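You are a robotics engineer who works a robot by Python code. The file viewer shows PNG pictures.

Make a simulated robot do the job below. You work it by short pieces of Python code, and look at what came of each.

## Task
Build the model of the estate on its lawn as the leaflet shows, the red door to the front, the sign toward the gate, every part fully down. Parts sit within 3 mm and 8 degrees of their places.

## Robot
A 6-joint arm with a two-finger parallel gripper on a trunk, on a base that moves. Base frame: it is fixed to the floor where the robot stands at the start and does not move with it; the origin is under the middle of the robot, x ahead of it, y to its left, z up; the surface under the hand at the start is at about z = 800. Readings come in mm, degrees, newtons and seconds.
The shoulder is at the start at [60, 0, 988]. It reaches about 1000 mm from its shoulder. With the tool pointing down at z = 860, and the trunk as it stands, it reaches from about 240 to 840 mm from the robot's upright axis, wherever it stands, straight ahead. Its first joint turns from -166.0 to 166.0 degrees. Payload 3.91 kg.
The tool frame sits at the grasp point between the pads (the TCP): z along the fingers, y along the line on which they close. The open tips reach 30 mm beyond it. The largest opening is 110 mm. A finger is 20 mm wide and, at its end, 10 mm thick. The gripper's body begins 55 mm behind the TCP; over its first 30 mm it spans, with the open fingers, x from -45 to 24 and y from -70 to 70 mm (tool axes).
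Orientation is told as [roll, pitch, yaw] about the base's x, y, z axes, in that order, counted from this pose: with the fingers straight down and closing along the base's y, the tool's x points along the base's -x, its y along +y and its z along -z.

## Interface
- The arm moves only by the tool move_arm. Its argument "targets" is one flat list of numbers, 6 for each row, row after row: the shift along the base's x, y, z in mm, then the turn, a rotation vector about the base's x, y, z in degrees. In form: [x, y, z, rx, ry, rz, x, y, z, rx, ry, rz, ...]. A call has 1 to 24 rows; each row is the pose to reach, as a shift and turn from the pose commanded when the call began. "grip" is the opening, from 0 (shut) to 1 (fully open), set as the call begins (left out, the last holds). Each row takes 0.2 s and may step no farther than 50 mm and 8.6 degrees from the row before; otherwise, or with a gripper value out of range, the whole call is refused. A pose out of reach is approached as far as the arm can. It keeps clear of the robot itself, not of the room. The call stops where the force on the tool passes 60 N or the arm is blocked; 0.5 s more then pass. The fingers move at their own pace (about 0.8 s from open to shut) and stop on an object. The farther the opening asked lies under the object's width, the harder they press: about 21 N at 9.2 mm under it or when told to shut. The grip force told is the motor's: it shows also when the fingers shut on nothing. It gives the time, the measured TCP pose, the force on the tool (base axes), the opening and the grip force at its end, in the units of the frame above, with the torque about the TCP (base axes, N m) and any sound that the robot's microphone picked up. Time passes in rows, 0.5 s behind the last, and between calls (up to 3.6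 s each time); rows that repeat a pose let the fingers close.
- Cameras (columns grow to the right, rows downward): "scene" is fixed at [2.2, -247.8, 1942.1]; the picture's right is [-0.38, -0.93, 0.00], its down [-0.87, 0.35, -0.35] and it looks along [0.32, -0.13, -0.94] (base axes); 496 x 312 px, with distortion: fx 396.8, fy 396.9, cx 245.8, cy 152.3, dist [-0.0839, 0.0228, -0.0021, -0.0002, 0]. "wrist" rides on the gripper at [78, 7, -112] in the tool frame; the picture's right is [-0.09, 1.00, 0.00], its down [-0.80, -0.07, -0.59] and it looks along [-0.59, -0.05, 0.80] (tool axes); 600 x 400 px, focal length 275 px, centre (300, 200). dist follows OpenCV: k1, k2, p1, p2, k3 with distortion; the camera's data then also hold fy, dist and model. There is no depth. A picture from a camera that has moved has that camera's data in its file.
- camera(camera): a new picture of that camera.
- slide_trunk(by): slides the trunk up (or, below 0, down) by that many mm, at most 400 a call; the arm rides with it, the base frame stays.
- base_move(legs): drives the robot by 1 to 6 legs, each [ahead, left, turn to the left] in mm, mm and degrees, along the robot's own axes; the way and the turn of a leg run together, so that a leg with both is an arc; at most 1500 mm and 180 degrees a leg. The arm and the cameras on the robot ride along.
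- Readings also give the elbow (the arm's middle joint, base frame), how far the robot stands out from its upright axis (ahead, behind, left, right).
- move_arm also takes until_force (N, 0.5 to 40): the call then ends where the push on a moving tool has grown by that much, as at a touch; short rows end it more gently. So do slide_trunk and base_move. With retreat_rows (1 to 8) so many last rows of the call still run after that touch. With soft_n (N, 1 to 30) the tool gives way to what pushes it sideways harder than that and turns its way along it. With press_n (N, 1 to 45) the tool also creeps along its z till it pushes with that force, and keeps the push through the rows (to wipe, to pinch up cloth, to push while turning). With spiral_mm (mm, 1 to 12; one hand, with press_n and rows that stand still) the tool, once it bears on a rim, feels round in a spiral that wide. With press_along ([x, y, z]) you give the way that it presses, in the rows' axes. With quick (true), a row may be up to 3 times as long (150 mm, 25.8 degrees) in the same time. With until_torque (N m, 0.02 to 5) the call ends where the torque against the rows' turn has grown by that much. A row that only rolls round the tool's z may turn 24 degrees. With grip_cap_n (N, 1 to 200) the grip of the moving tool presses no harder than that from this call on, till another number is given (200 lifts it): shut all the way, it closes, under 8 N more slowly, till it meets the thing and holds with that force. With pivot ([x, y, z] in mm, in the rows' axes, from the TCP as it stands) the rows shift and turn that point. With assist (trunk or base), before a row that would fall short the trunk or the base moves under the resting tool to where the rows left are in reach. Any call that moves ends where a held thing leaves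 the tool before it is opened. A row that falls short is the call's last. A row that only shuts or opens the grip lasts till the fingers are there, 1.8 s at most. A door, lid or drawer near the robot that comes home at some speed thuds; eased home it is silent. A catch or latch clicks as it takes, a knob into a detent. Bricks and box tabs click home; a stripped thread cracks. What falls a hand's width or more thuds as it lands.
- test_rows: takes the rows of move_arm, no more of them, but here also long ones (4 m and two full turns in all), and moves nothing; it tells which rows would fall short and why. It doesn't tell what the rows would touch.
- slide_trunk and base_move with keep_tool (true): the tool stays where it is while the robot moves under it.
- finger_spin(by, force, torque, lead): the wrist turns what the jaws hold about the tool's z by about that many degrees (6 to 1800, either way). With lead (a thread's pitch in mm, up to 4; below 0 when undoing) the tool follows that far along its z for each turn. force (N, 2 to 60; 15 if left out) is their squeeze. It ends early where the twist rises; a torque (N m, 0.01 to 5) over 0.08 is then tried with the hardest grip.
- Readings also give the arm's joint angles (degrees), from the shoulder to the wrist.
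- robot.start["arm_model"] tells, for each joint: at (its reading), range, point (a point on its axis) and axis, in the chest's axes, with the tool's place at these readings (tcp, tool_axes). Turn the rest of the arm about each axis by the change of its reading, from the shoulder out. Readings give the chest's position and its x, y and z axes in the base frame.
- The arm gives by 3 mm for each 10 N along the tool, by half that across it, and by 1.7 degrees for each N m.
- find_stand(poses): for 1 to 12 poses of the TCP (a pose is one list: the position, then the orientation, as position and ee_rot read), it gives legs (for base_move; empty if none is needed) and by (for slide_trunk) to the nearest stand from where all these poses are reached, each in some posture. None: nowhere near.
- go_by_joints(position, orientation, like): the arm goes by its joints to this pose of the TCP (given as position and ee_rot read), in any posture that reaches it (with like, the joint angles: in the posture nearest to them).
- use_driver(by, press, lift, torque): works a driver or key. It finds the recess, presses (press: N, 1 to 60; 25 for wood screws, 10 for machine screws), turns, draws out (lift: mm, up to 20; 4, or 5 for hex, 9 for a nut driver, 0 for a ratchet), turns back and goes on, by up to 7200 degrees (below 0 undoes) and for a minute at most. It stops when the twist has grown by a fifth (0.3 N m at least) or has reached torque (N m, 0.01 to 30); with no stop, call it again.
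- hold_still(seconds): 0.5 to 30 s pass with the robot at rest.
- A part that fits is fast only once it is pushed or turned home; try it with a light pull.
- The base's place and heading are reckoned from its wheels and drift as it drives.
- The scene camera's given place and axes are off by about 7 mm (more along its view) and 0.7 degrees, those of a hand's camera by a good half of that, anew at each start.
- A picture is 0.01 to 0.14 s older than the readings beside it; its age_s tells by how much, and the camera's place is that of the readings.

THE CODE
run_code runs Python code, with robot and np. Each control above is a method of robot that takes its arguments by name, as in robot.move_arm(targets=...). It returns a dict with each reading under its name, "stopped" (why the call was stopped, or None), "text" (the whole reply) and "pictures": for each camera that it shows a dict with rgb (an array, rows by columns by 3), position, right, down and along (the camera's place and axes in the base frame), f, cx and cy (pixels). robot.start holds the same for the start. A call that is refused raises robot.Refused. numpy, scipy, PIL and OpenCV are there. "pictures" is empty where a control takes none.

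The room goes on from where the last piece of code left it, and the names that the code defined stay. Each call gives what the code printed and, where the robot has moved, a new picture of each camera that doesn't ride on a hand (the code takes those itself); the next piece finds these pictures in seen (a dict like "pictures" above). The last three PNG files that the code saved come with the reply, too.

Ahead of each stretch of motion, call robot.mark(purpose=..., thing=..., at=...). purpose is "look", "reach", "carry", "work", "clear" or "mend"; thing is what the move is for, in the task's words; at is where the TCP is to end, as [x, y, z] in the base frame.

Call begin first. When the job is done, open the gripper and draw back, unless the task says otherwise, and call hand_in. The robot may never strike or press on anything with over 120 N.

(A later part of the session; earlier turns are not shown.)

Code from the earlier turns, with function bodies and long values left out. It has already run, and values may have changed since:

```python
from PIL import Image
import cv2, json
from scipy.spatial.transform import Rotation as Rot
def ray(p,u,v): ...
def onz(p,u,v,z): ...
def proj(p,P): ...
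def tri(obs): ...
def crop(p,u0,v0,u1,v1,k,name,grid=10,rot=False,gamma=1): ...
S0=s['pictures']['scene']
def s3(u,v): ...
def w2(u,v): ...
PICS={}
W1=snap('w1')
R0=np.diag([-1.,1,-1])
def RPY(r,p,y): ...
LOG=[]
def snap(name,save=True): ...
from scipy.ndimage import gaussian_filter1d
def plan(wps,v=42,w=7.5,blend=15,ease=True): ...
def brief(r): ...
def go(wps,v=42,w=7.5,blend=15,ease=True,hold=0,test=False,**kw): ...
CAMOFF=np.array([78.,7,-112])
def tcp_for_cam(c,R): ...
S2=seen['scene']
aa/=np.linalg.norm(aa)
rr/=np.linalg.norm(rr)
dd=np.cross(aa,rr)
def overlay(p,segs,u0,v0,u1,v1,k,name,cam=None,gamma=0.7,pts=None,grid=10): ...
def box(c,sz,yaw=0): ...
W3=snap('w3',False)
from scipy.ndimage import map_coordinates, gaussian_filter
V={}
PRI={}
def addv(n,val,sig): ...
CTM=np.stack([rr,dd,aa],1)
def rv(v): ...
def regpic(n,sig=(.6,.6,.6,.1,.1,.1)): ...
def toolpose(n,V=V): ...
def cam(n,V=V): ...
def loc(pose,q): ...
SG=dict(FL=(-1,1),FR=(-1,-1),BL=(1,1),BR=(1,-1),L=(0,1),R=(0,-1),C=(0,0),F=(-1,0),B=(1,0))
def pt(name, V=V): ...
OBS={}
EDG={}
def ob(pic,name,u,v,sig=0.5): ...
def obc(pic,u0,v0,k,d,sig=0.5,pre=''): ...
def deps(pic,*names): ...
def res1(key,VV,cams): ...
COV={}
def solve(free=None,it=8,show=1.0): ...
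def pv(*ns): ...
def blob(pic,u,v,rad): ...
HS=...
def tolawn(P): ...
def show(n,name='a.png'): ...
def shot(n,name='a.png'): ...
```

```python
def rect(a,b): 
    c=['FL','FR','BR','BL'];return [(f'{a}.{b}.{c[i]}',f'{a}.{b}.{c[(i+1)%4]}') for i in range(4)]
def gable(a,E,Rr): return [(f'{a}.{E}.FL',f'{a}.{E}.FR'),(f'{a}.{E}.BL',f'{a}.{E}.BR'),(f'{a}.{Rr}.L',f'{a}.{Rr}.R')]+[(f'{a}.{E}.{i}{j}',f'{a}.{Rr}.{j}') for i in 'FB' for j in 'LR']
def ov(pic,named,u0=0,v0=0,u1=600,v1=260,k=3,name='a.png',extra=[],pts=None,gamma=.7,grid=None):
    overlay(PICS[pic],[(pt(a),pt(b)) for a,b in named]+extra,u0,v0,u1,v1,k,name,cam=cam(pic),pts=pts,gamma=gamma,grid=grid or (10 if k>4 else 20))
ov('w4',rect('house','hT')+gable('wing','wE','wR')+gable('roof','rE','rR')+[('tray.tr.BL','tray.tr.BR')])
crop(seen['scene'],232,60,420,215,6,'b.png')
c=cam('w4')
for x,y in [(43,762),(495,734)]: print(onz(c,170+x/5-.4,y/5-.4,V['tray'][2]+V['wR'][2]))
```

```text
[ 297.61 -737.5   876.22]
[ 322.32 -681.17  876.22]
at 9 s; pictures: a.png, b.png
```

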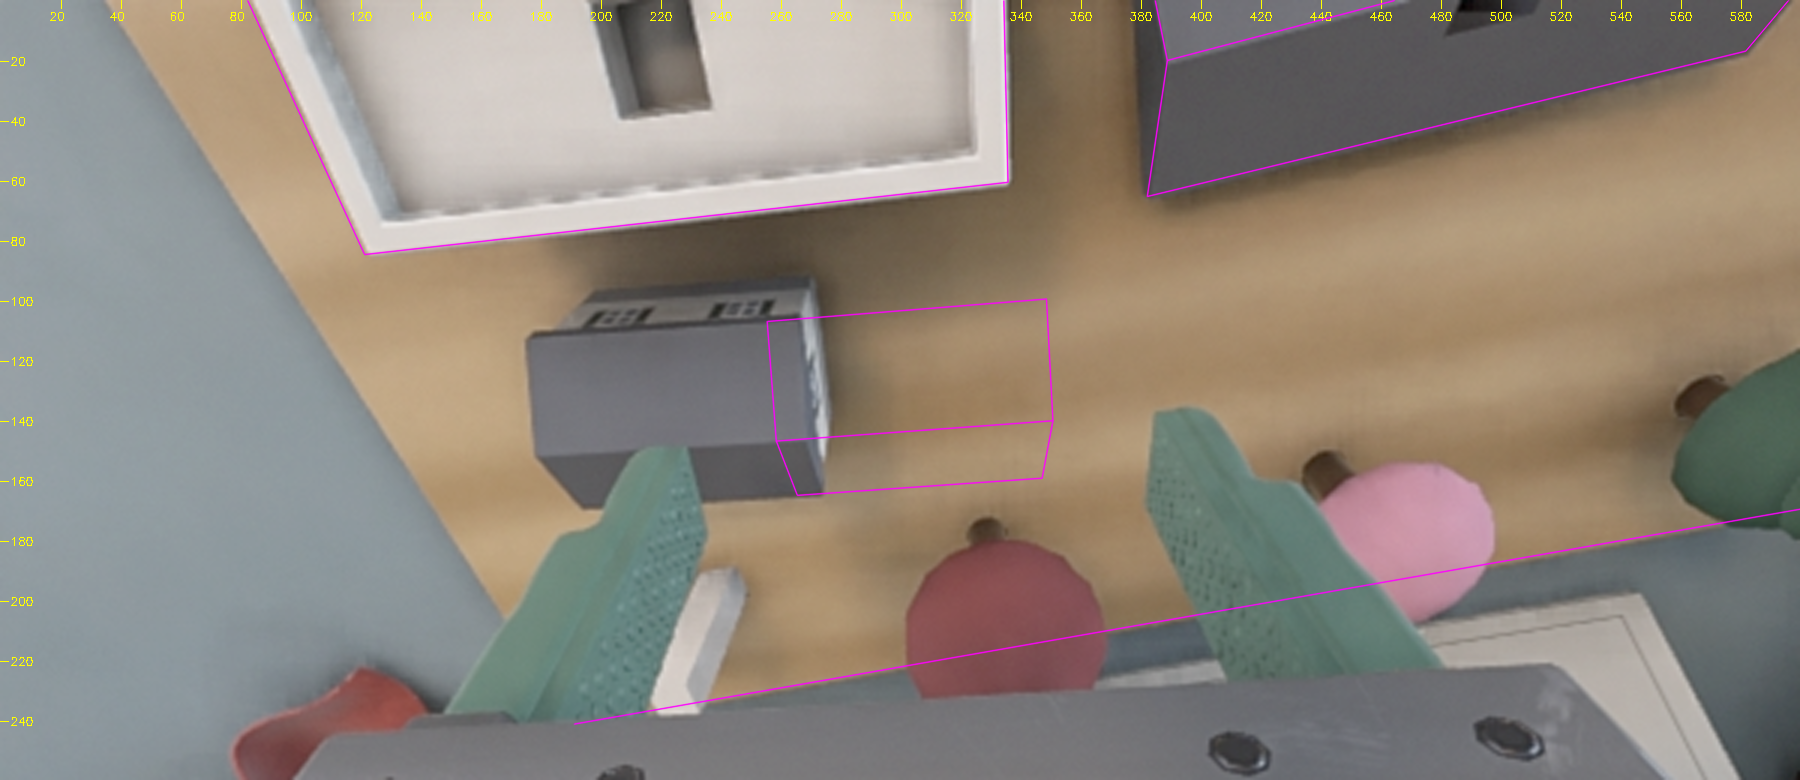

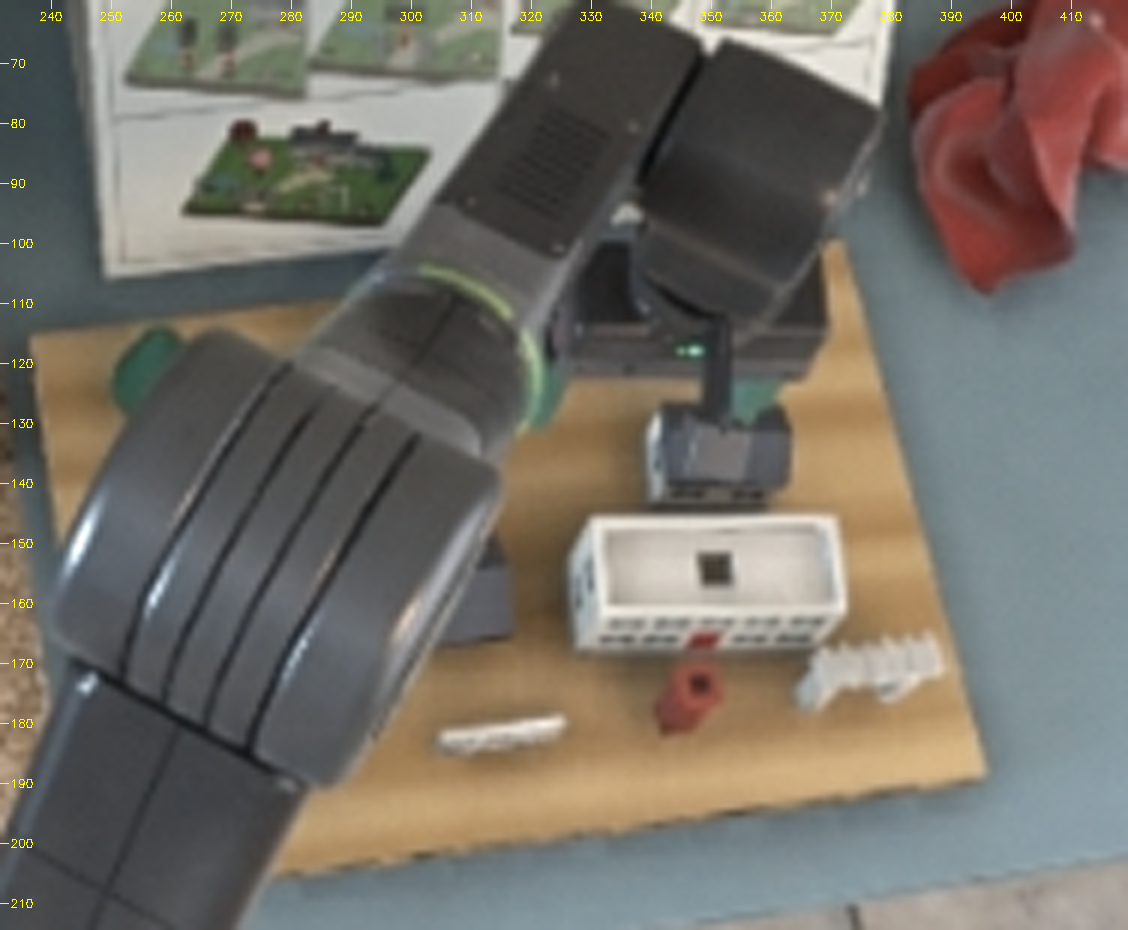

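```python
p2=robot.camera(camera='wrist')['pictures']['wrist']
print('diff',np.abs(cv2.GaussianBlur(p2['rgb'].astype(float)-PICS['w4']['rgb'],(0,0),1))[80:180,160:290].max())
def edge(pic,a,b,t=(0.12,0.88),rad=2.5,n=None,sig=0.25,minmag=3):
    c=cam(pic);A,B=pt(a),pt(b);p=PICS[pic]
    if 'lin' not in p: p['lin']=p['rgb'].astype(float)
    im=p['lin'];H,Wd=im.shape[:2]
    q=proj(c,[A+(B-A)*t[0],A+(B-A)*t[1]]);L=np.linalg.norm(q[1]-q[0]);d=(q[1]-q[0])/L;nn=np.array([-d[1],d[0]])
    n=n or int(np.clip(L/8,2,5));out=[]
    ss=np.arange(-rad-1.5,rad+1.51,0.1)
    for i in range(n):
        ts=t[0]+(t[1]-t[0])*(i+np.linspace(0,1,9))/n
        qq=proj(c,[A+(B-A)*x for x in ts])
        G=qq[:,None,:]+ss[None,:,None]*nn
        if G[...,0].min()<0 or G[...,1].min()<0 or G[...,0].max()>Wd-1 or G[...,1].max()>H-1: continue
        prof=np.stack([map_coordinates(im[...,k],[G[...,1],G[...,0]],order=1).mean(0) for k in range(3)],1)
        g=np.linalg.norm(gaussian_filter1d(prof,5,axis=0,order=1,mode='nearest'),axis=1)*10/np.sqrt(3)
        m=np.abs(ss)<=rad
        pk=[j for j in range(1,len(ss)-1) if m[j] and g[j]>=g[j-1] and g[j]>=g[j+1] and g[j]>minmag]
        if not pk: continue
        j=max(pk,key=lambda j:g[j]*np.exp(-.5*(ss[j]/rad*1.3)**2))
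        out.append(qq.mean(0)+ss[j]*nn)
    if out: EDG[pic,a,b]=(np.array(out),sig*np.sqrt(max(1,len(out)/2)),t)
    else: EDG.pop((pic,a,b),None)
def edges(pic,segs,**kw):
    for a,b in segs: edge(pic,a,b,**kw)
addv('wing2',[310,-709,-23.5],[30,30,10])
obc('w4',170,0,5,{'wing2.wR.R':(43,762),'wing2.wR.L':(495,734),'wing2.wE.FR':(26,566),'wing2.wE.FL':(482,533),'wing2.wE.BL':(522,826),'wing2.wE.BR':(122,848),'wing2.wB.FR':(143,482),'wing2.wB.FL':(507,457),'house.hT.BL':(834,308)})
# finger tips as hand-eye evidence
addv('fing',[10,0,30],[.5,.5,1.]); addv('d_tool',np.zeros(6),1e-6)
_pt=pt;_deps=deps
def pt(name,V=V):
    if name.startswith('fg,'):
        _,sx,sy,gap=name.split(',');f=V['fing'];return np.array([float(sx)*f[0],float(sy)*(float(gap)/2+f[1]),f[2]])
    return _pt(name,V)
def deps(pic,*names):
    return _deps(pic,*[n for n in names if not n.startswith('fg,')])|({'fing'} if any(n.startswith('fg,') for n in names) else set())
for n,uv in {'fg,1,-1,110':(205,150.6),'fg,-1,-1,110':(214.3,179),'fg,1,1,110':(408.9,134.8),'fg,-1,1,110':(404,165.5),'fg,1,-1,84':(228.6,148.3),'fg,-1,-1,84':(235.6,177.5),'fg,1,1,84':(384.4,137),'fg,-1,1,84':(381.3,167.2)}.items(): ob('tool',n,*uv,.6)
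solve()
for k in range(2):
    for pic in ['w3','w4']:
        edges(pic,rect('house','hT')[1:]+gable('roof','rE','rR')[1:3]+[('roof.rE.BL','roof.rR.L'),('roof.rE.FL','roof.rR.L'),('roof.rE.FR','roof.rR.R')])
    edges('w3',gable('wing','wE','wR')[1:])
    edges('w4',[('wing2.wE.FR','wing2.wR.R'),('wing2.wE.BR','wing2.wR.R')])
    edges('w4',[('wing2.wR.L','wing2.wR.R'),('wing2.wE.BL','wing2.wE.BR')],t=(.04,.38));edge('w4','wing2.wR.R','wing2.wR.L',t=(.04,.3))
    solve()
pv('he','wf','fing','tray','lawn','wing2','wR','wE','wB','house','hT','roof','rE','rR','d_w3','d_w4')
for l in LOG: print(l['pos']-l['cmd'],l['rot']-l['R'].as_euler('xyz',degrees=True))
for n in ['w2','w3','w4']: print(PICS[n]['P']-PICS[n]['cmd'][0])
```

```text
diff 2.4697899545610205
rms 0.40907430347741025
   ('w0', 'roof.rE.BL') [-1.07  0.27]
rms 0.4505797580069536
   ('w0', 'roof.rE.BL') [-1.25  0.42]
rms 0.4507241015779504
   ('w0', 'roof.rE.BL') [-1.26  0.4 ]
he [-4.84 -4.64  3.53  0.09  0.03 -0.29] +- [0.74 0.38 1.45 0.1  0.17 0.11]
wf [ 0.07 -0.  ] +- [0.29 0.  ]
fing [ 9.37  0.37 29.89] +- [0.15 0.4  0.96]
tray [ 317.81 -595.59  814.7   -14.58] +- [1.15 0.95 1.94 0.18]
lawn [ 636.01 -190.53  823.4    -8.95] +- [2.14 1.25 2.41 0.17]
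wing2 [ 312.64 -712.97  -23.75] +- [0.86 0.74 0.21]
wR [ 0.   61.92 60.  ] +- [0.   0.35 0.65]
wE [44.19 62.06 45.6 ] +- [0.3  0.32 0.64]
wB [39.54 59.26  0.  ] +- [0.56 0.48 0.  ]
house [ 251.7  -670.83  -21.83] +- [0.75 0.61 0.16]
hT [ 49.88 120.17  66.2 ] +- [0.33 0.54 0.79]
roof [ 314.29 -525.19  -14.57] +- [0.86 0.54 0.15]
rE [ 58.36 128.47  13.53] +- [0.31 0.47 0.87]
rR [  0.   128.09  34.14] +- [0.   0.48 0.84]
d_w3 [ 0.01  0.19 -0.12  0.03  0.01 -0.03] +- [0.45 0.44 0.46 0.08 0.09 0.07]
d_w4 [-0.12 -0.11  0.04 -0.03  0.02  0.04] +- [0.46 0.45 0.45 0.08 0.09 0.08]
[-1.06 -0.53  0.72] [ 0.2  0.2 -0.1]
[-1.5  0.5  1.5] [0.1 0.3 0.1]
[-1.1 -0.2  2.1] [0.  0.3 0.2]
[-0.01 -0.3   0.01]
[-0.68  0.17  0.58]
[-0.8  -0.16  0.39]
at 9 s; pictures: none, as the robot has not moved
```

```python
robot.mark(purpose='reach',thing='the wing of the house',at=[313,-713,872])
r=go([([313.2,-713,928],(0,0,-23.8)),([313.2,-713,872],None)],v=25,blend=7)
shot('w5')
ov('w5',gable('wing2','wE','wR'),170,80,450,250,5,'b.png')
```

```text
t 11.1 pos [314.2, -712.5, 872.3] rot [0.0, 0.0, -23.9] F [-0.5, -0.7, -0.1] T [-0.01, 0.0, -0.01] gap 83.9 gf 0.1 stopped None
   > joints allow a turn about the tool's z of: [200.0, -140.0]
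   cmd [ 313.2 -713.   872. ] [  0.    0.  -23.8] q [56.5, 52.5, 0.0, 65.0, -0.1, 62.4, -32.8] trunk [-403.0, 137.0]
at 11 s; pictures: scene, a.png, b.png
```

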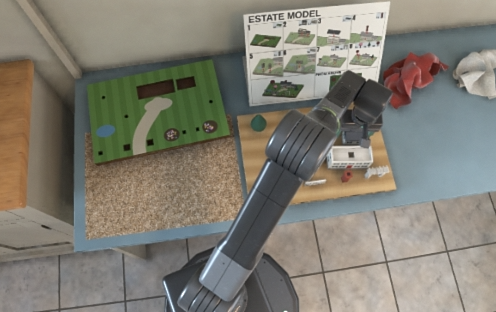

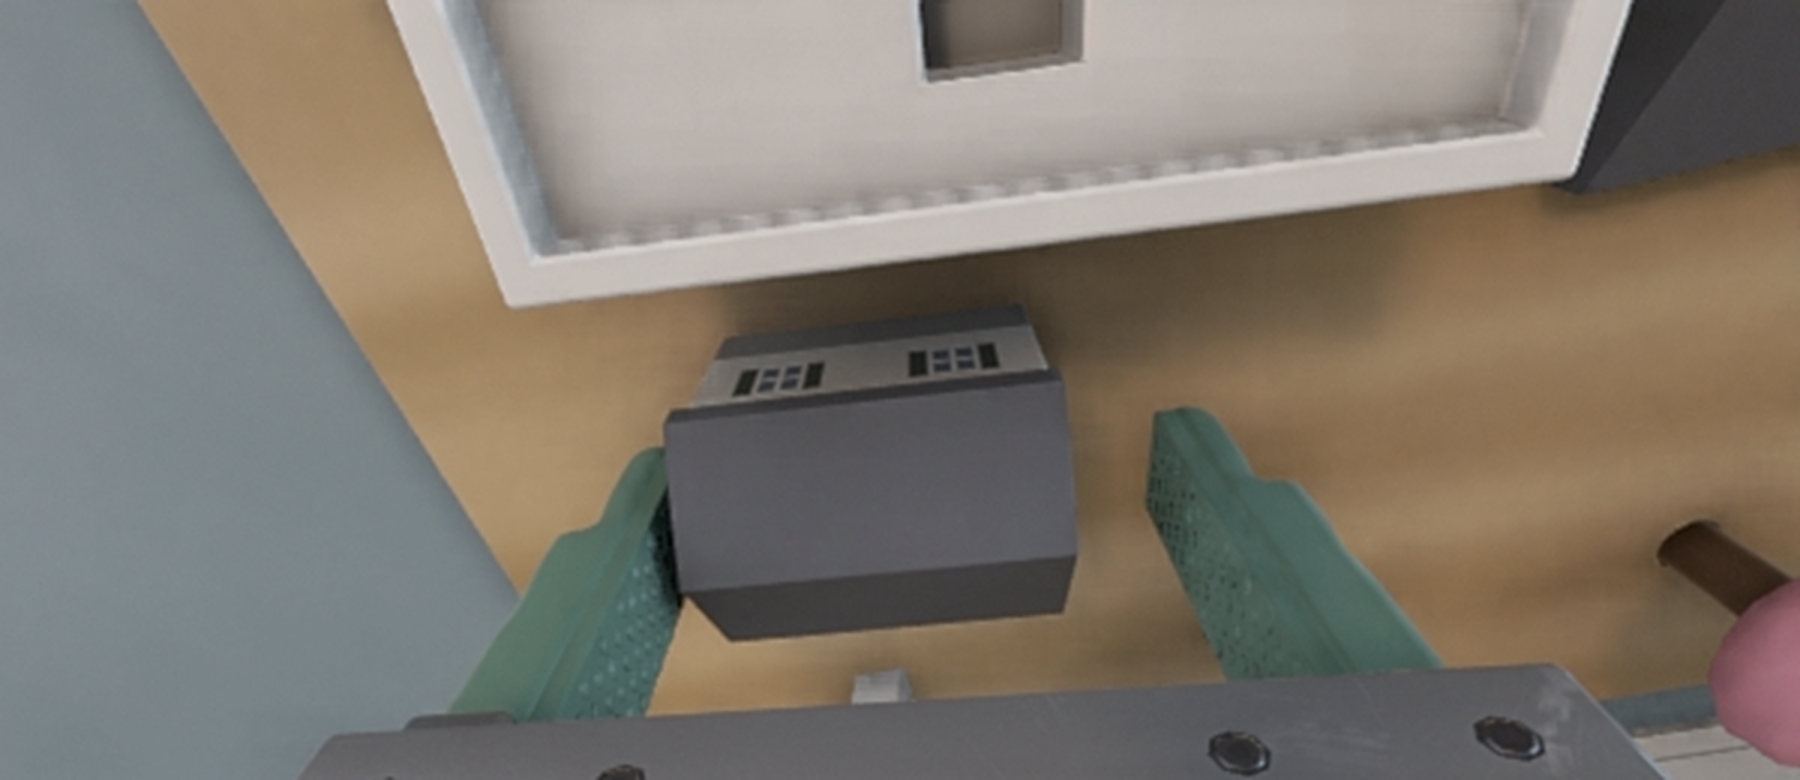

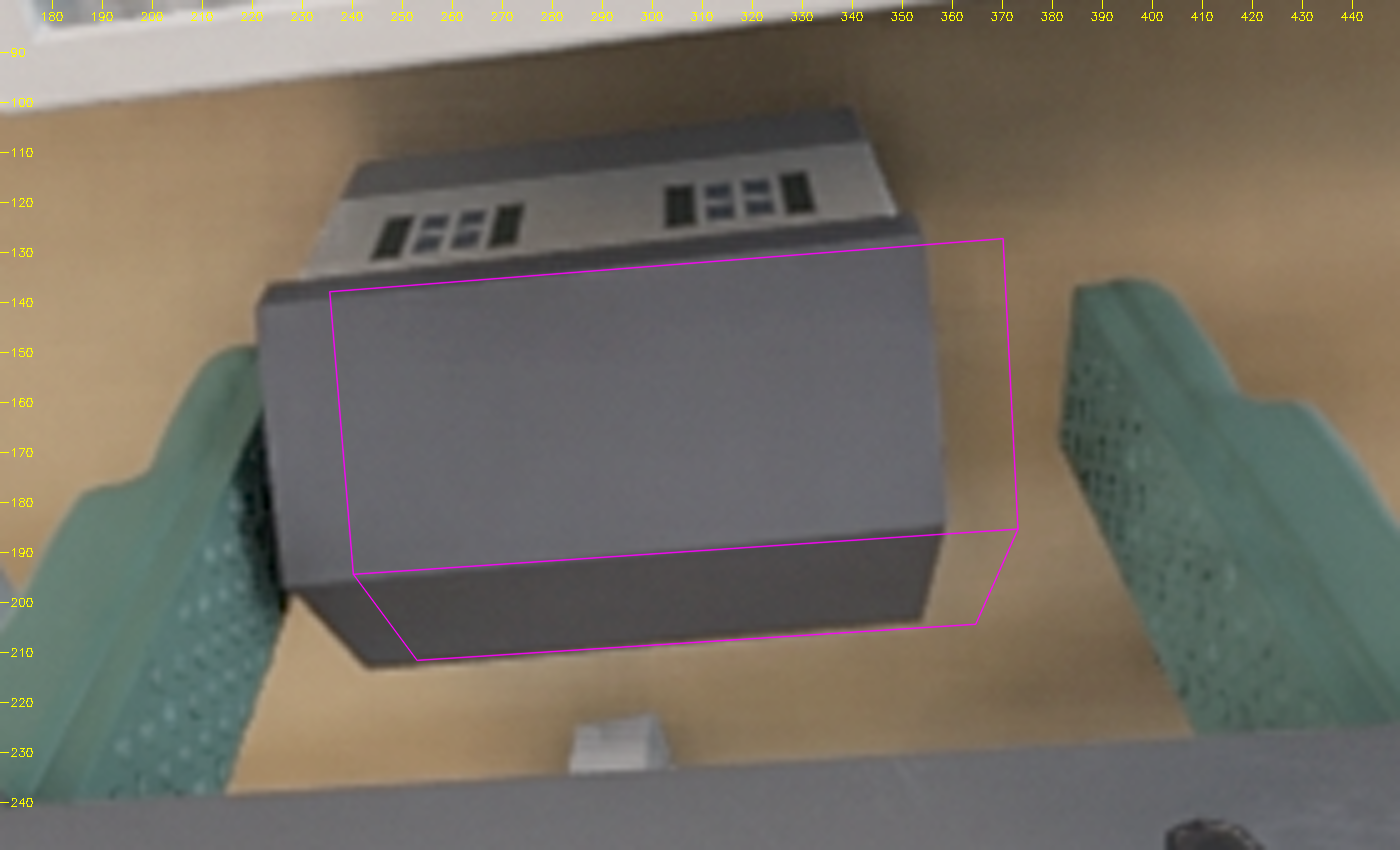

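```python
edges('w5',[('house.hT.BR','house.hT.BL')]); edges('w5',[('house.hT.BR','house.hT.FR'),('house.hT.BL','house.hT.FL')],t=(.03,.25))
solve();pv('he','tray','lawn','house','d_w5')
robot.mark(purpose='reach',thing='the wing of the house',at=[310.6,-719,872])
r=go([([310.6,-719,872],None)],v=10,grip=0.0,hold=1)
shot('w6')
```

```text
rms 0.4427692763037317
   ('w0', 'roof.rE.BL') [-1.24  0.4 ]
he [-4.85 -4.56  3.51  0.12  0.04 -0.27] +- [0.72 0.36 1.44 0.1  0.15 0.11]
tray [ 317.67 -595.71  814.81  -14.59] +- [1.07 0.89 1.8  0.18]
lawn [ 636.01 -190.7   823.32   -8.96] +- [2.07 1.18 2.36 0.17]
house [ 251.57 -670.94  -21.84] +- [0.68 0.49 0.14]
d_w5 [ 0.17  0.22 -0.13  0.   -0.   -0.01] +- [0.41 0.41 0.44 0.1  0.1  0.09]
t 12.4 pos [309.9, -720.7, 872.2] rot [0.0, 0.1, -23.8] F [0.3, -2.0, 2.9] T [-0.05, 0.0, 0.01] gap 61.5 gf 20.4 stopped None
   > joints allow a turn about the tool's z of: [200.0, -130.0]
   cmd [ 310.6 -719.   872. ] [  0.    0.  -23.8] q [57.2, 53.0, 0.0, 63.9, -0.1, 63.2, -33.5] trunk [-403.0, 137.0]
at 12 s; pictures: scene, a.png
```

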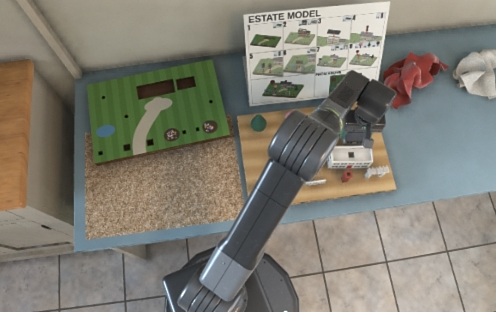

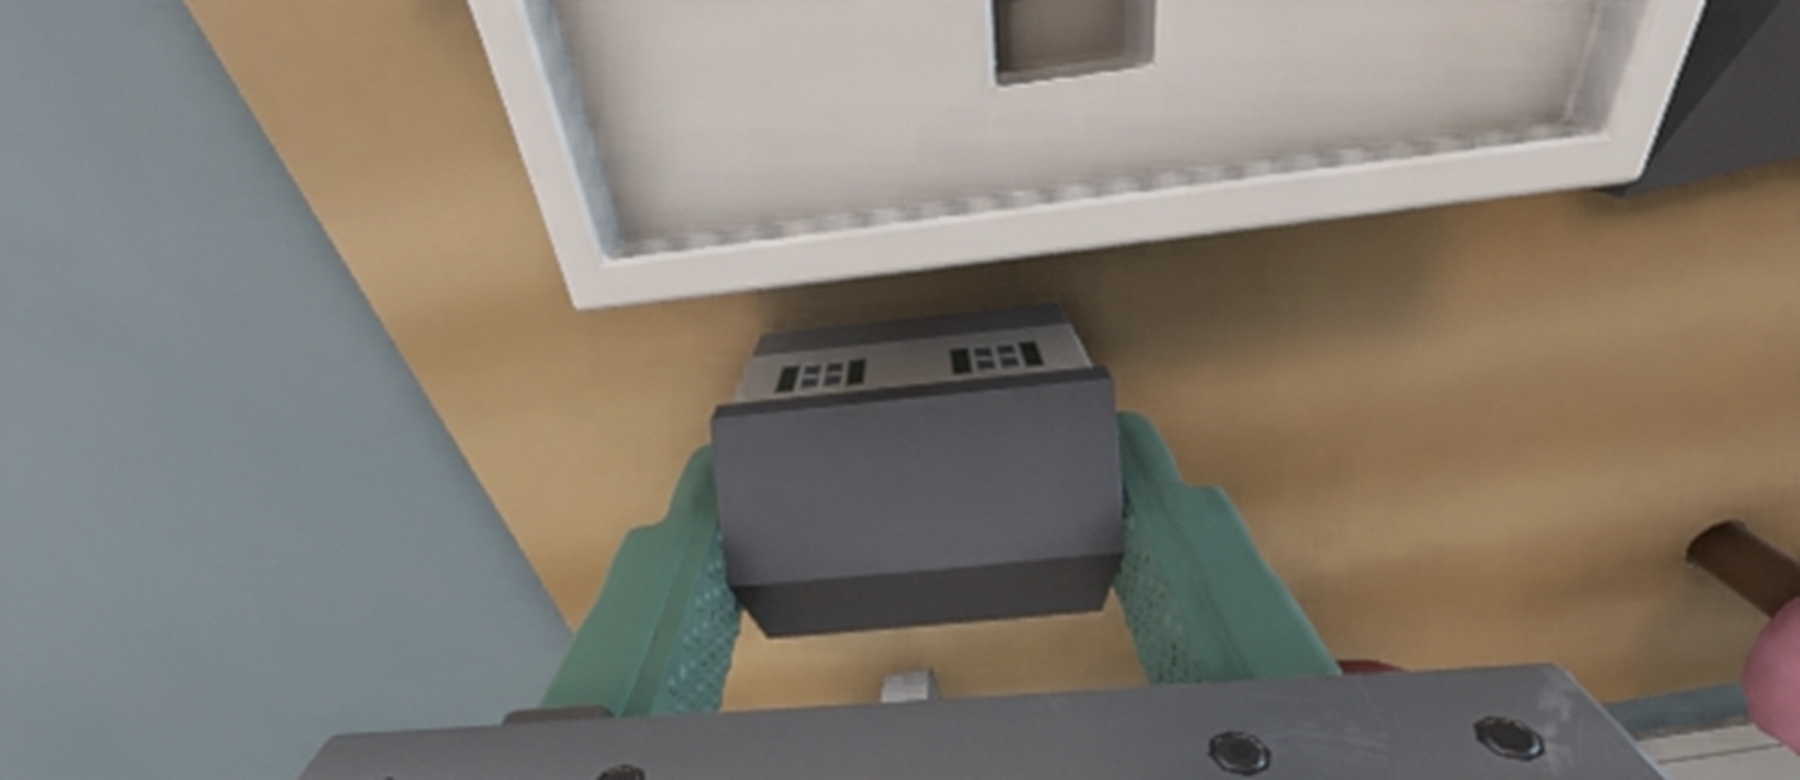

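```python
c=pt('lawn.sW.C');print(c)
robot.mark(purpose='carry',thing='the wing of the house',at=[float(c[0]),float(c[1]),867])
r=go([([312,-717,985],(0,0,-23.8)),([500,-440,995],(0,0,-15)),([c[0],c[1],975],(0,0,-9))],blend=18)
shot('w7')
LAWN=rect('lawn','la')+sum([rect('lawn',n) for n in ['sH','sW']+list(HS)],[])
ov('w7',LAWN,name='b.png')
```

```text
[ 688.55 -309.06  823.32]
t 17.1 pos [687.2, -309.9, 976.2] rot [0.1, 0.2, -8.9] F [-0.6, 1.1, -0.3] T [-0.02, 0.02, 0.01] gap 61.5 gf 20.9 stopped None
   > joints allow a turn about the tool's z of: [170.0, -170.0]
   cmd [ 688.55 -309.06  975.  ] [ 0.  0. -9.] q [6.5, 53.1, 0.0, 45.5, 0.0, 81.4, 2.2] trunk [-403.0, 137.0]
at 17 s; pictures: scene, a.png, b.png
```

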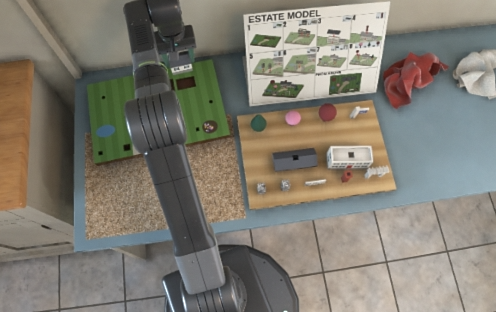

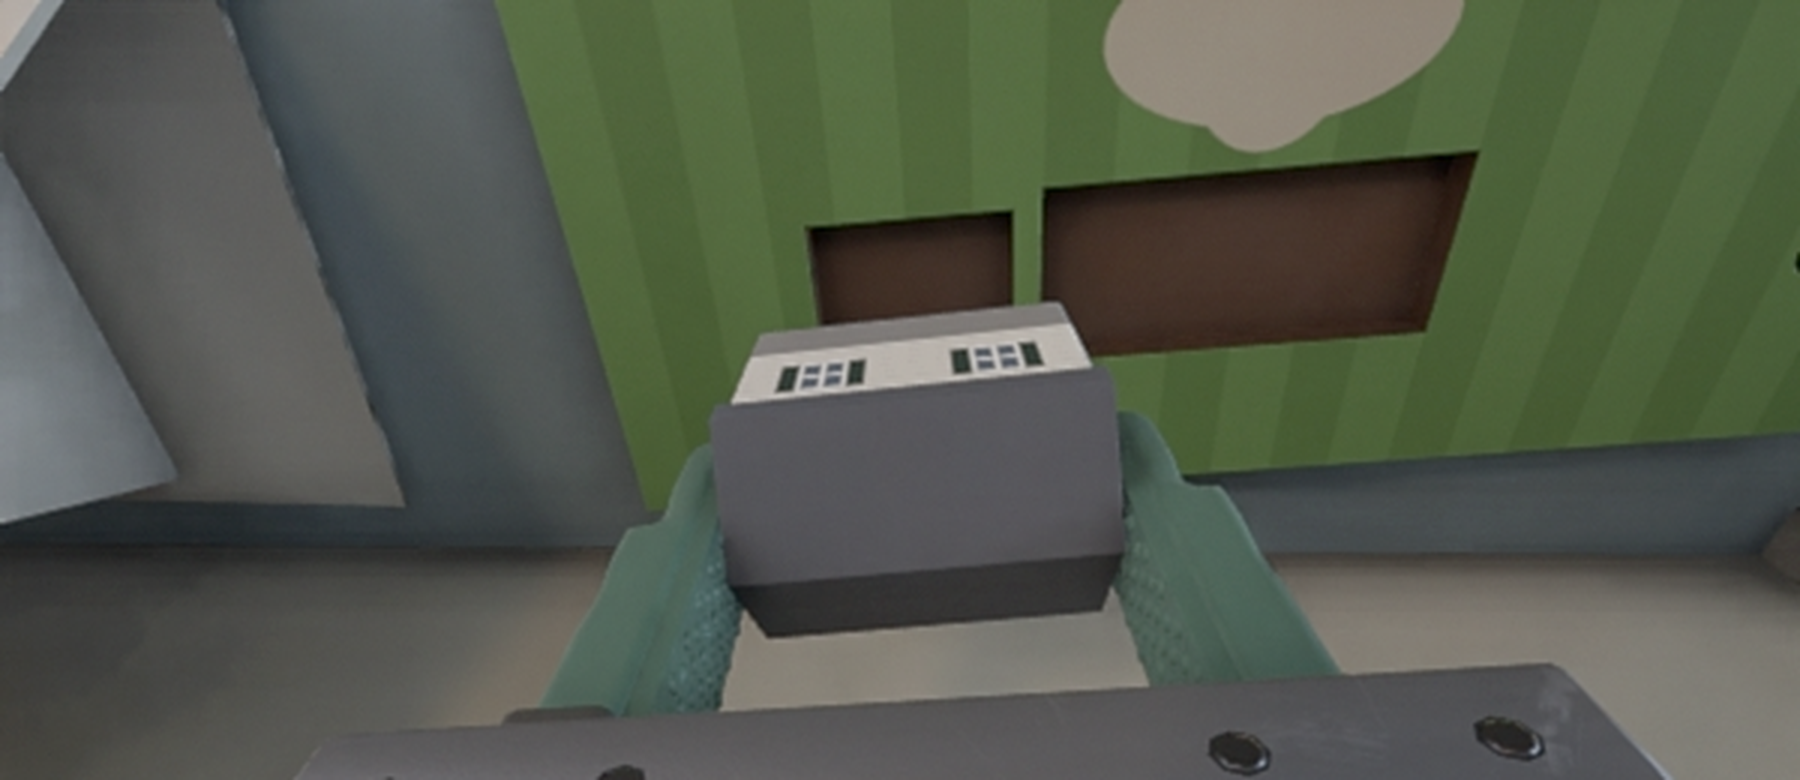

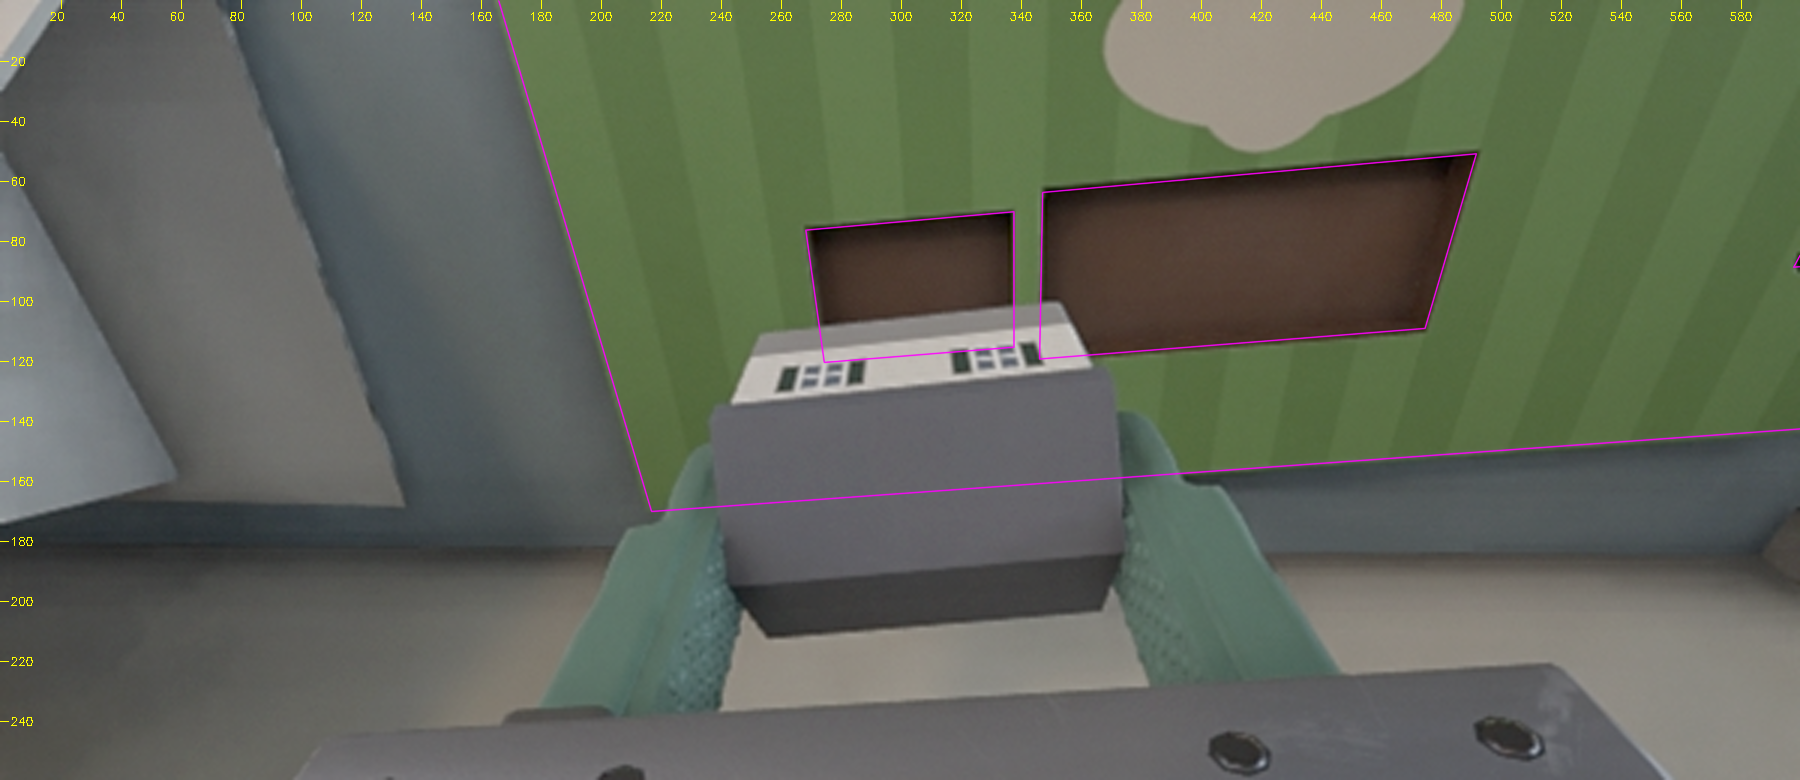

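```python
def S(a,b,c1,c2): return (f'{a}.{b}.{c1}',f'{a}.{b}.{c2}')
P,T=toolpose('w7')
addv('wingH',[P[0],P[1],P[2]-57.4,0,0,-9],[3,3,1.5,.4,.7,.5])
PRI['wB']=(np.array([40.,60,0]),np.array([2,2,1e-6]))
for k in range(2):
    edges('w7',[S('lawn','sH','FL','FR'),S('lawn','sH','FL','BL'),S('lawn','sW','FL','FR')])
    edges('w7',[S('lawn','sH','BL','BR')],t=(.1,.8))
    edges('w7',[S('lawn','sH','FR','BR'),S('lawn','sW','FL','BL'),S('lawn','sW','FR','BR')],t=(.08,.55))
    edges('w7',[S('lawn','la','BR','FR')],t=(.03,.48));edges('w7',[S('lawn','la','BR','BL')],t=(.45,.92))
    edges('w7',[S('wingH','wB','FL','FR'),S('wingH','wR','L','R'),S('wingH','wE','BL','BR')]+gable('wingH','wE','wR')[3:])
    if k==0: obc('w7',0,0,3,{'wingH.wB.FR':(759,334),'wingH.wB.FL':(1059,301),'wingH.wE.FR':(711,421),'wingH.wE.FL':(1113,383)},.6)
    solve()
pv('he','tray','lawn','la','sW','sH','wingH','wB','wE','wR')
def target(pic,held,goal,goalyaw,off=(0,0,0)):
    # commanded pose that brings the held part's origin (+off) to goal, with its yaw at goalyaw
    Pc,Rc=PICS[pic]['cmd'];h=V[held];dy=goalyaw-h[5];Rz=RPY(0,0,dy)
    P,T=toolpose(pic)
    o=h[:3]+rv(h[3:]*[1,1,0])@rv([0,0,h[5]])@np.array(off,float)
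    Pn=np.array(goal)-Rz.apply(o-P)
    return Pn+(Pc-P),Rz*Rc
Pt,Rt=target('w7','wingH',pt('lawn.sW.C'),V['lawn'][3]);print(Pt,Rt.as_euler('xyz',degrees=True))
ov('w7',LAWN+gable('wingH','wE','wR')+rect('wingH','wB')[:1],220,50,400,220,7,'a.png')
```

```text
rms 0.4995922771880344
   ('w0', 'tray.tr.BL') [1.04 0.75]
   ('w0', 'roof.rE.BL') [-1.05  0.42]
   ('w7', 'wingH.wE.FL', 'wingH.wR.L') [-0.18 -0.11 -0.24  0.23 -1.3 ]
rms 0.4687050733596406
   ('w0', 'tray.tr.BL') [1.04 0.75]
   ('w0', 'roof.rE.BL') [-1.05  0.42]
he [-4.76 -4.51  3.81  0.12 -0.04 -0.24] +- [0.63 0.32 1.11 0.09 0.13 0.09]
tray [ 317.86 -595.7   814.77  -14.65] +- [0.97 0.86 1.26 0.16]
lawn [ 635.98 -191.43  824.8    -9.1 ] +- [1.01 0.77 1.54 0.12]
la [280.5  417.83   0.  ] +- [0.98 1.39 0.  ]
sW [  40.3    60.71    0.     69.97 -108.02] +- [1.42 0.34 0.   0.79 0.5 ]
sH [ 50.8  120.56   0.    70.3   -9.25] +- [0.31 0.58 0.   0.39 0.57]
wingH [ 686.79 -309.33  917.65   -0.06    0.37   -7.92] +- [0.81 0.54 1.12 0.23 0.27 0.21]
wB [39.69 59.57  0.  ] +- [0.49 0.36 0.  ]
wE [43.98 62.06 45.72] +- [0.24 0.25 0.56]
wR [ 0.   61.99 59.62] +- [0.   0.27 0.57]
[ 689.76 -308.92  882.15] [  0.     0.   -10.18]
at 17 s; pictures: a.png
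```

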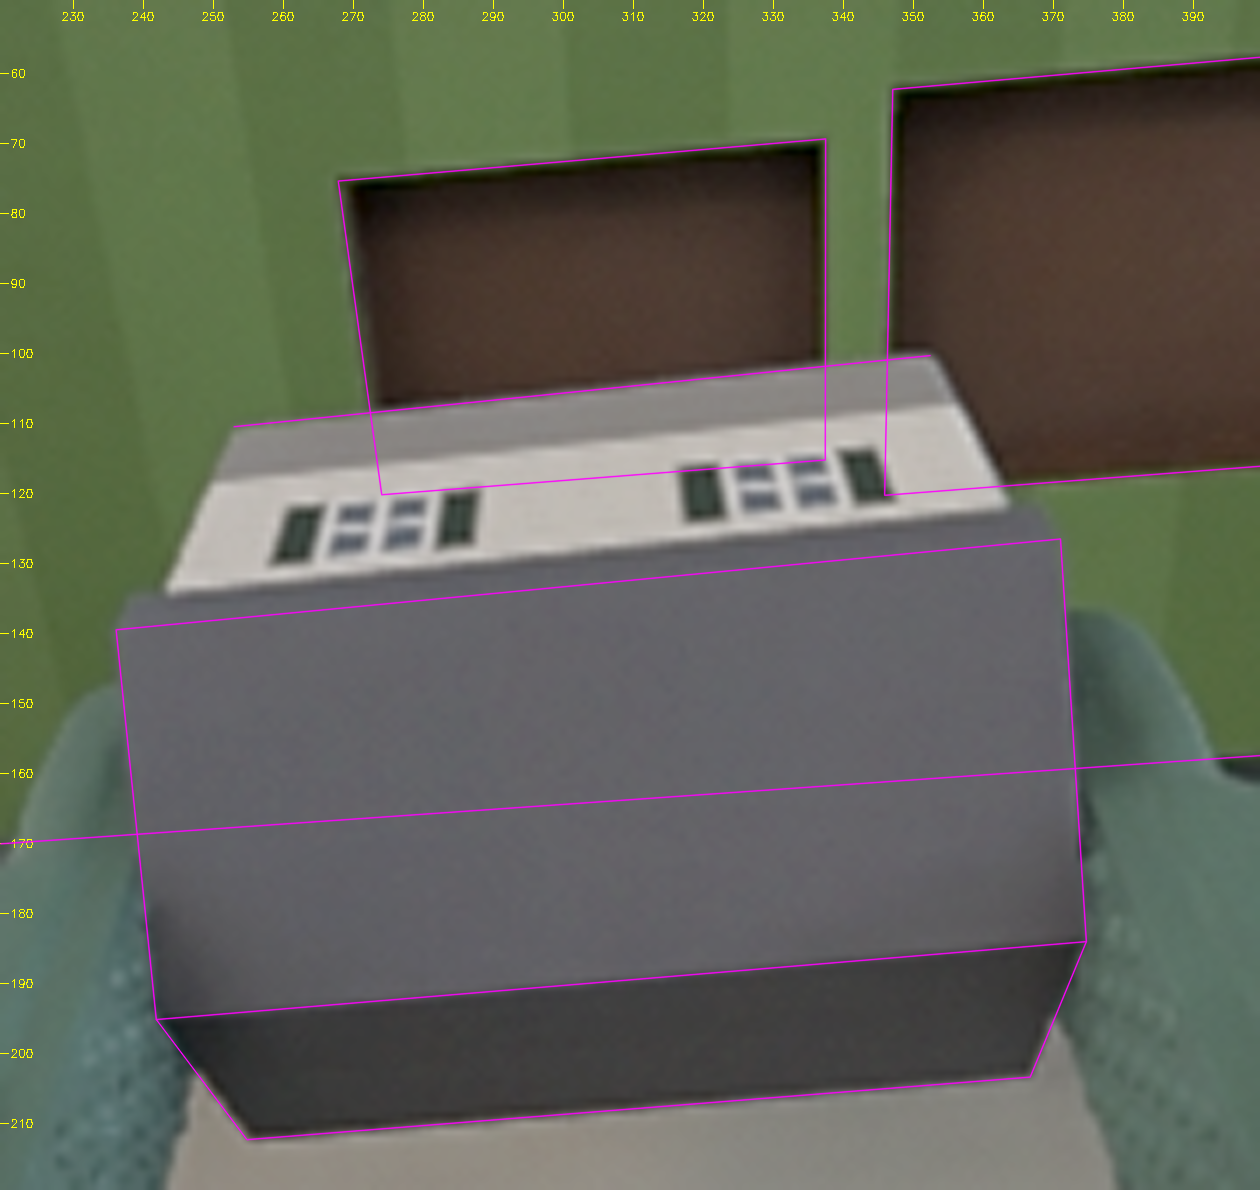

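```python
r=go([(Pt+[0,0,4],Rt)],v=30)
shot('w8')
ov('w8',LAWN,220,70,400,150,8,'b.png')
```

```text
t 18.5 pos [688.3, -309.3, 886.7] rot [0.0, 0.2, -10.2] F [0.9, -0.6, -0.8] T [0.0, 0.0, 0.0] gap 61.5 gf 21.2 stopped None
   > joints allow a turn about the tool's z of: [160.0, -170.0]
   cmd [ 689.76 -308.92  886.15] [  0.     0.   -10.18] q [6.6, 58.3, 0.0, 50.5, 0.0, 71.2, 3.4] trunk [-403.0, 137.0]
at 19 s; pictures: scene, a.png, b.png
```

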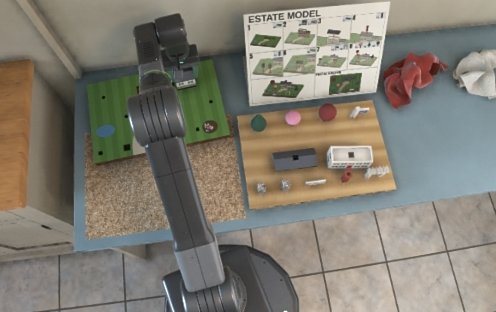

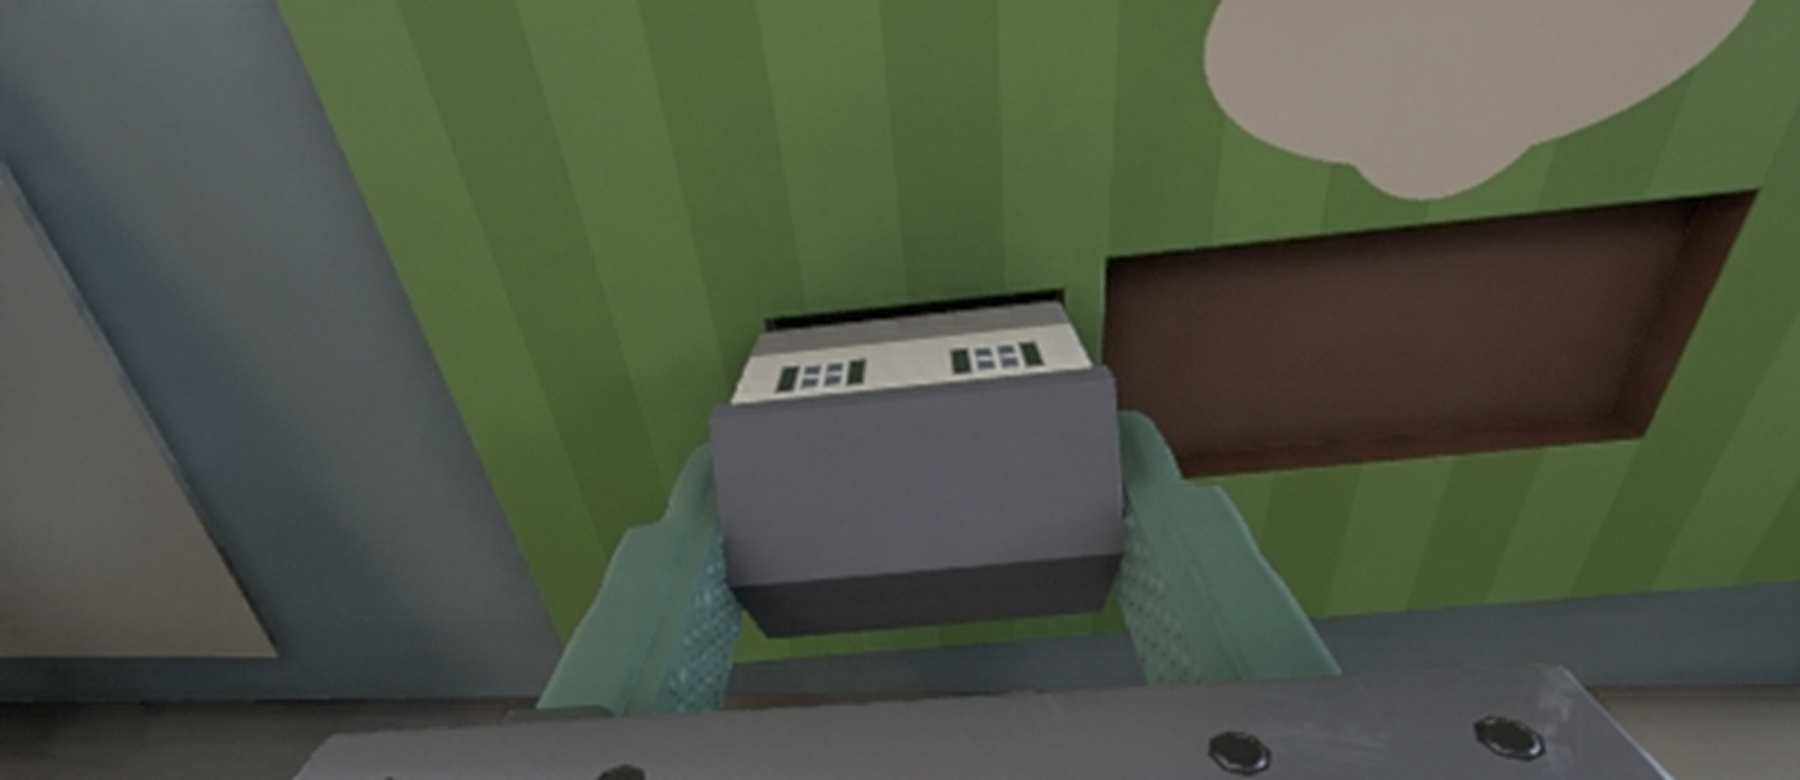

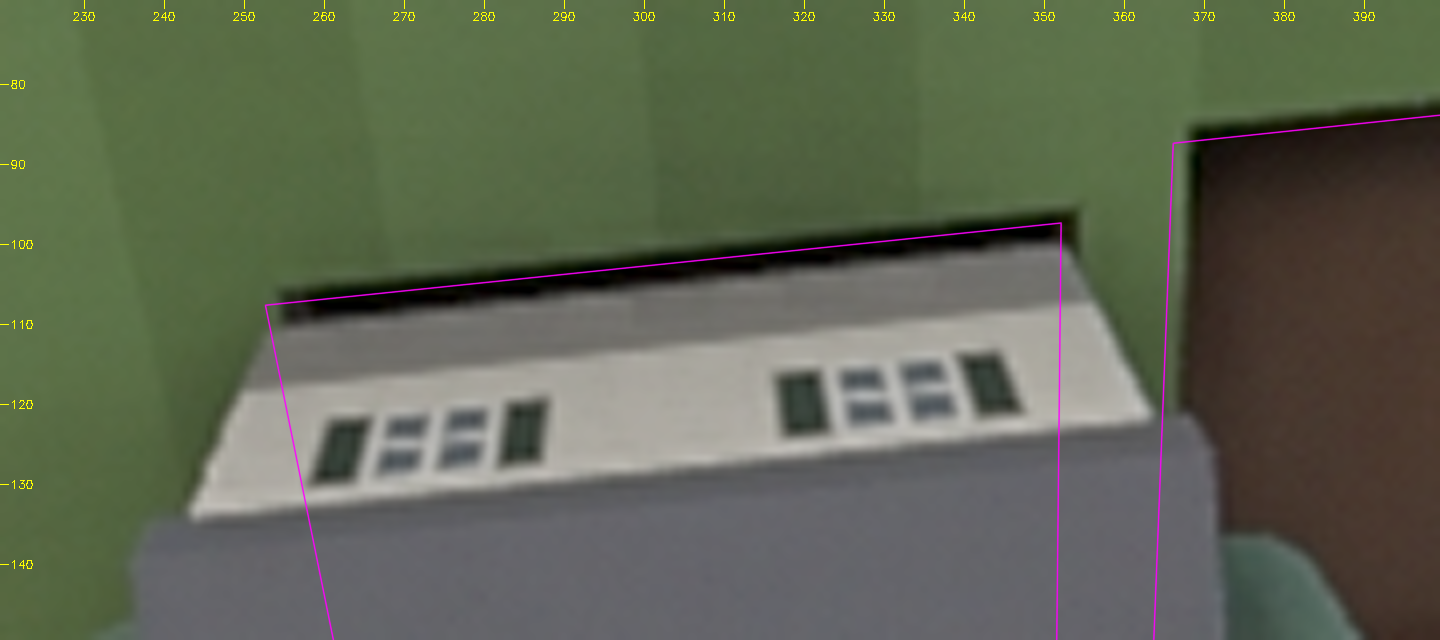

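```python
PRI['sW']=(np.array([41,61,0,70,-108.]),np.array([.3,2,1e-6,20,20]))
for k in range(2):
    rad=4 if k==0 else 2
    edges('w8',[S('lawn','sH','FL','FR'),S('lawn','sH','FL','BL')],rad=rad)
    edges('w8',[S('lawn','sH','BL','BR')],t=(.1,.75),rad=rad)
    edges('w8',[S('lawn','sH','FR','BR')],t=(.08,.38),rad=rad)
    edges('w8',[S('lawn','la','BR','FR')],t=(.06,.48),rad=rad);edges('w8',[S('lawn','la','BR','BL')],t=(.53,.78),rad=rad)
    if k==1: 
        edges('w8',[S('lawn','sW','FL','FR')],rad=1.2)
        obc('w8',220,70,8,{'lawn.sW.FL':(1080,206),'lawn.sW.FR':(276,289)},.4)
    solve()
pv('he','tray','lawn','la','sW','sH','wingH','wB','d_w7','d_w8')
def heldpose(held,hpic,pic):
    P0,T0=toolpose(hpic);P,T=toolpose(pic);h=V[held];D=T@T0.T
    return P+D@(h[:3]-P0), D@rv(h[3:]*[1,1,0])@rv([0,0,h[5]])
def target(pic,held,hpic,goal,goalyaw,off=(0,0,0),level=False):
    Pc,Rc=PICS[pic]['cmd'];o,M=heldpose(held,hpic,pic);P,T=toolpose(pic)
    o=o+M@np.array(off,float);yaw=np.degrees(np.arctan2(M[1,0],M[0,0]))
    Rz=RPY(0,0,goalyaw-yaw) if not level else RPY(0,0,goalyaw)*Rot.from_matrix(M).inv()
    print('goal - part',np.array(goal)-o,'dyaw',goalyaw-yaw,'part rpy',Rot.from_matrix(M).as_euler('xyz',degrees=True))
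    Pn=np.array(goal)-Rz.apply(o-P)+(Pc-P);Rn=Rz*Rc
    print('target',Pn,Rn.as_euler('xyz',degrees=True))
    return Pn,Rn
Pt,Rt=target('w8','wingH','w7',pt('lawn.sW.C'),V['lawn'][3])
c=cam('w8');a=pt('lawn.sH.BL')
for d in [10,12,14,16]: print(d,proj(c,a-[0,0,d])*3+1)
```

```text
rms 0.4593836221753784
   ('w0', 'tray.tr.BL') [1.02 0.76]
   ('w0', 'roof.rE.BL') [-1.07  0.44]
rms 0.4563239832717648
   ('w0', 'tray.tr.BL') [1.03 0.76]
   ('w0', 'roof.rE.BL') [-1.07  0.43]
he [-4.87 -4.65  3.73  0.09  0.   -0.28] +- [0.61 0.3  1.1  0.09 0.11 0.08]
tray [ 317.79 -595.6   814.62  -14.6 ] +- [0.94 0.85 1.25 0.16]
lawn [ 635.48 -190.82  824.74   -9.06] +- [0.87 0.66 1.42 0.11]
la [280.29 417.89   0.  ] +- [0.88 1.29 0.  ]
sW [  40.97   60.85    0.     70.31 -108.04] +- [0.29 0.3  0.   0.43 0.48]
sH [ 50.85 120.69   0.    70.3   -9.21] +- [0.24 0.52 0.   0.36 0.57]
wingH [ 686.54 -308.83  917.55   -0.03    0.4    -7.87] +- [0.72 0.45 1.11 0.23 0.26 0.21]
wB [39.77 59.61  0.  ] +- [0.49 0.36 0.  ]
d_w7 [-0.15  0.44 -0.24  0.    0.03  0.02] +- [0.43 0.41 0.45 0.08 0.09 0.08]
d_w8 [ 0.31 -0.71  0.06 -0.01 -0.03 -0.02] +- [0.44 0.41 0.43 0.08 0.09 0.08]
goal - part [-0.57  1.26 -4.23] dyaw 0.1098891115498919 part rpy [-0.16  0.31 -9.17]
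target [ 689.18 -307.66  881.92] [  0.     0.   -10.07]
10 [[1611.55  419.14]]
12 [[1605.64  415.58]]
14 [[1599.83  412.08]]
16 [[1594.12  408.63]]
at 19 s; pictures: none, as the robot has not moved
```

```python
r=go([(Pt+[0,0,2.5],Rt),(Pt+[0,0,-13],None)],v=2.2,blend=0,until_force=7)
shot('w9')
```

```text
t 20.7 pos [688.3, -308.6, 870.5] rot [-0.1, 0.3, -10.2] F [-0.8, -1.3, -0.4] T [-0.04, 0.02, 0.0] gap 61.5 gf 21.2 stopped None
   > joints allow a turn about the tool's z of: [160.0, -170.0]
   cmd [ 689.18 -307.66  868.92] [  0.     0.   -10.07] q [6.4, 59.4, 0.0, 51.1, -0.1, 69.6, 3.6] trunk [-403.0, 137.0]
at 21 s; pictures: scene, a.png
```

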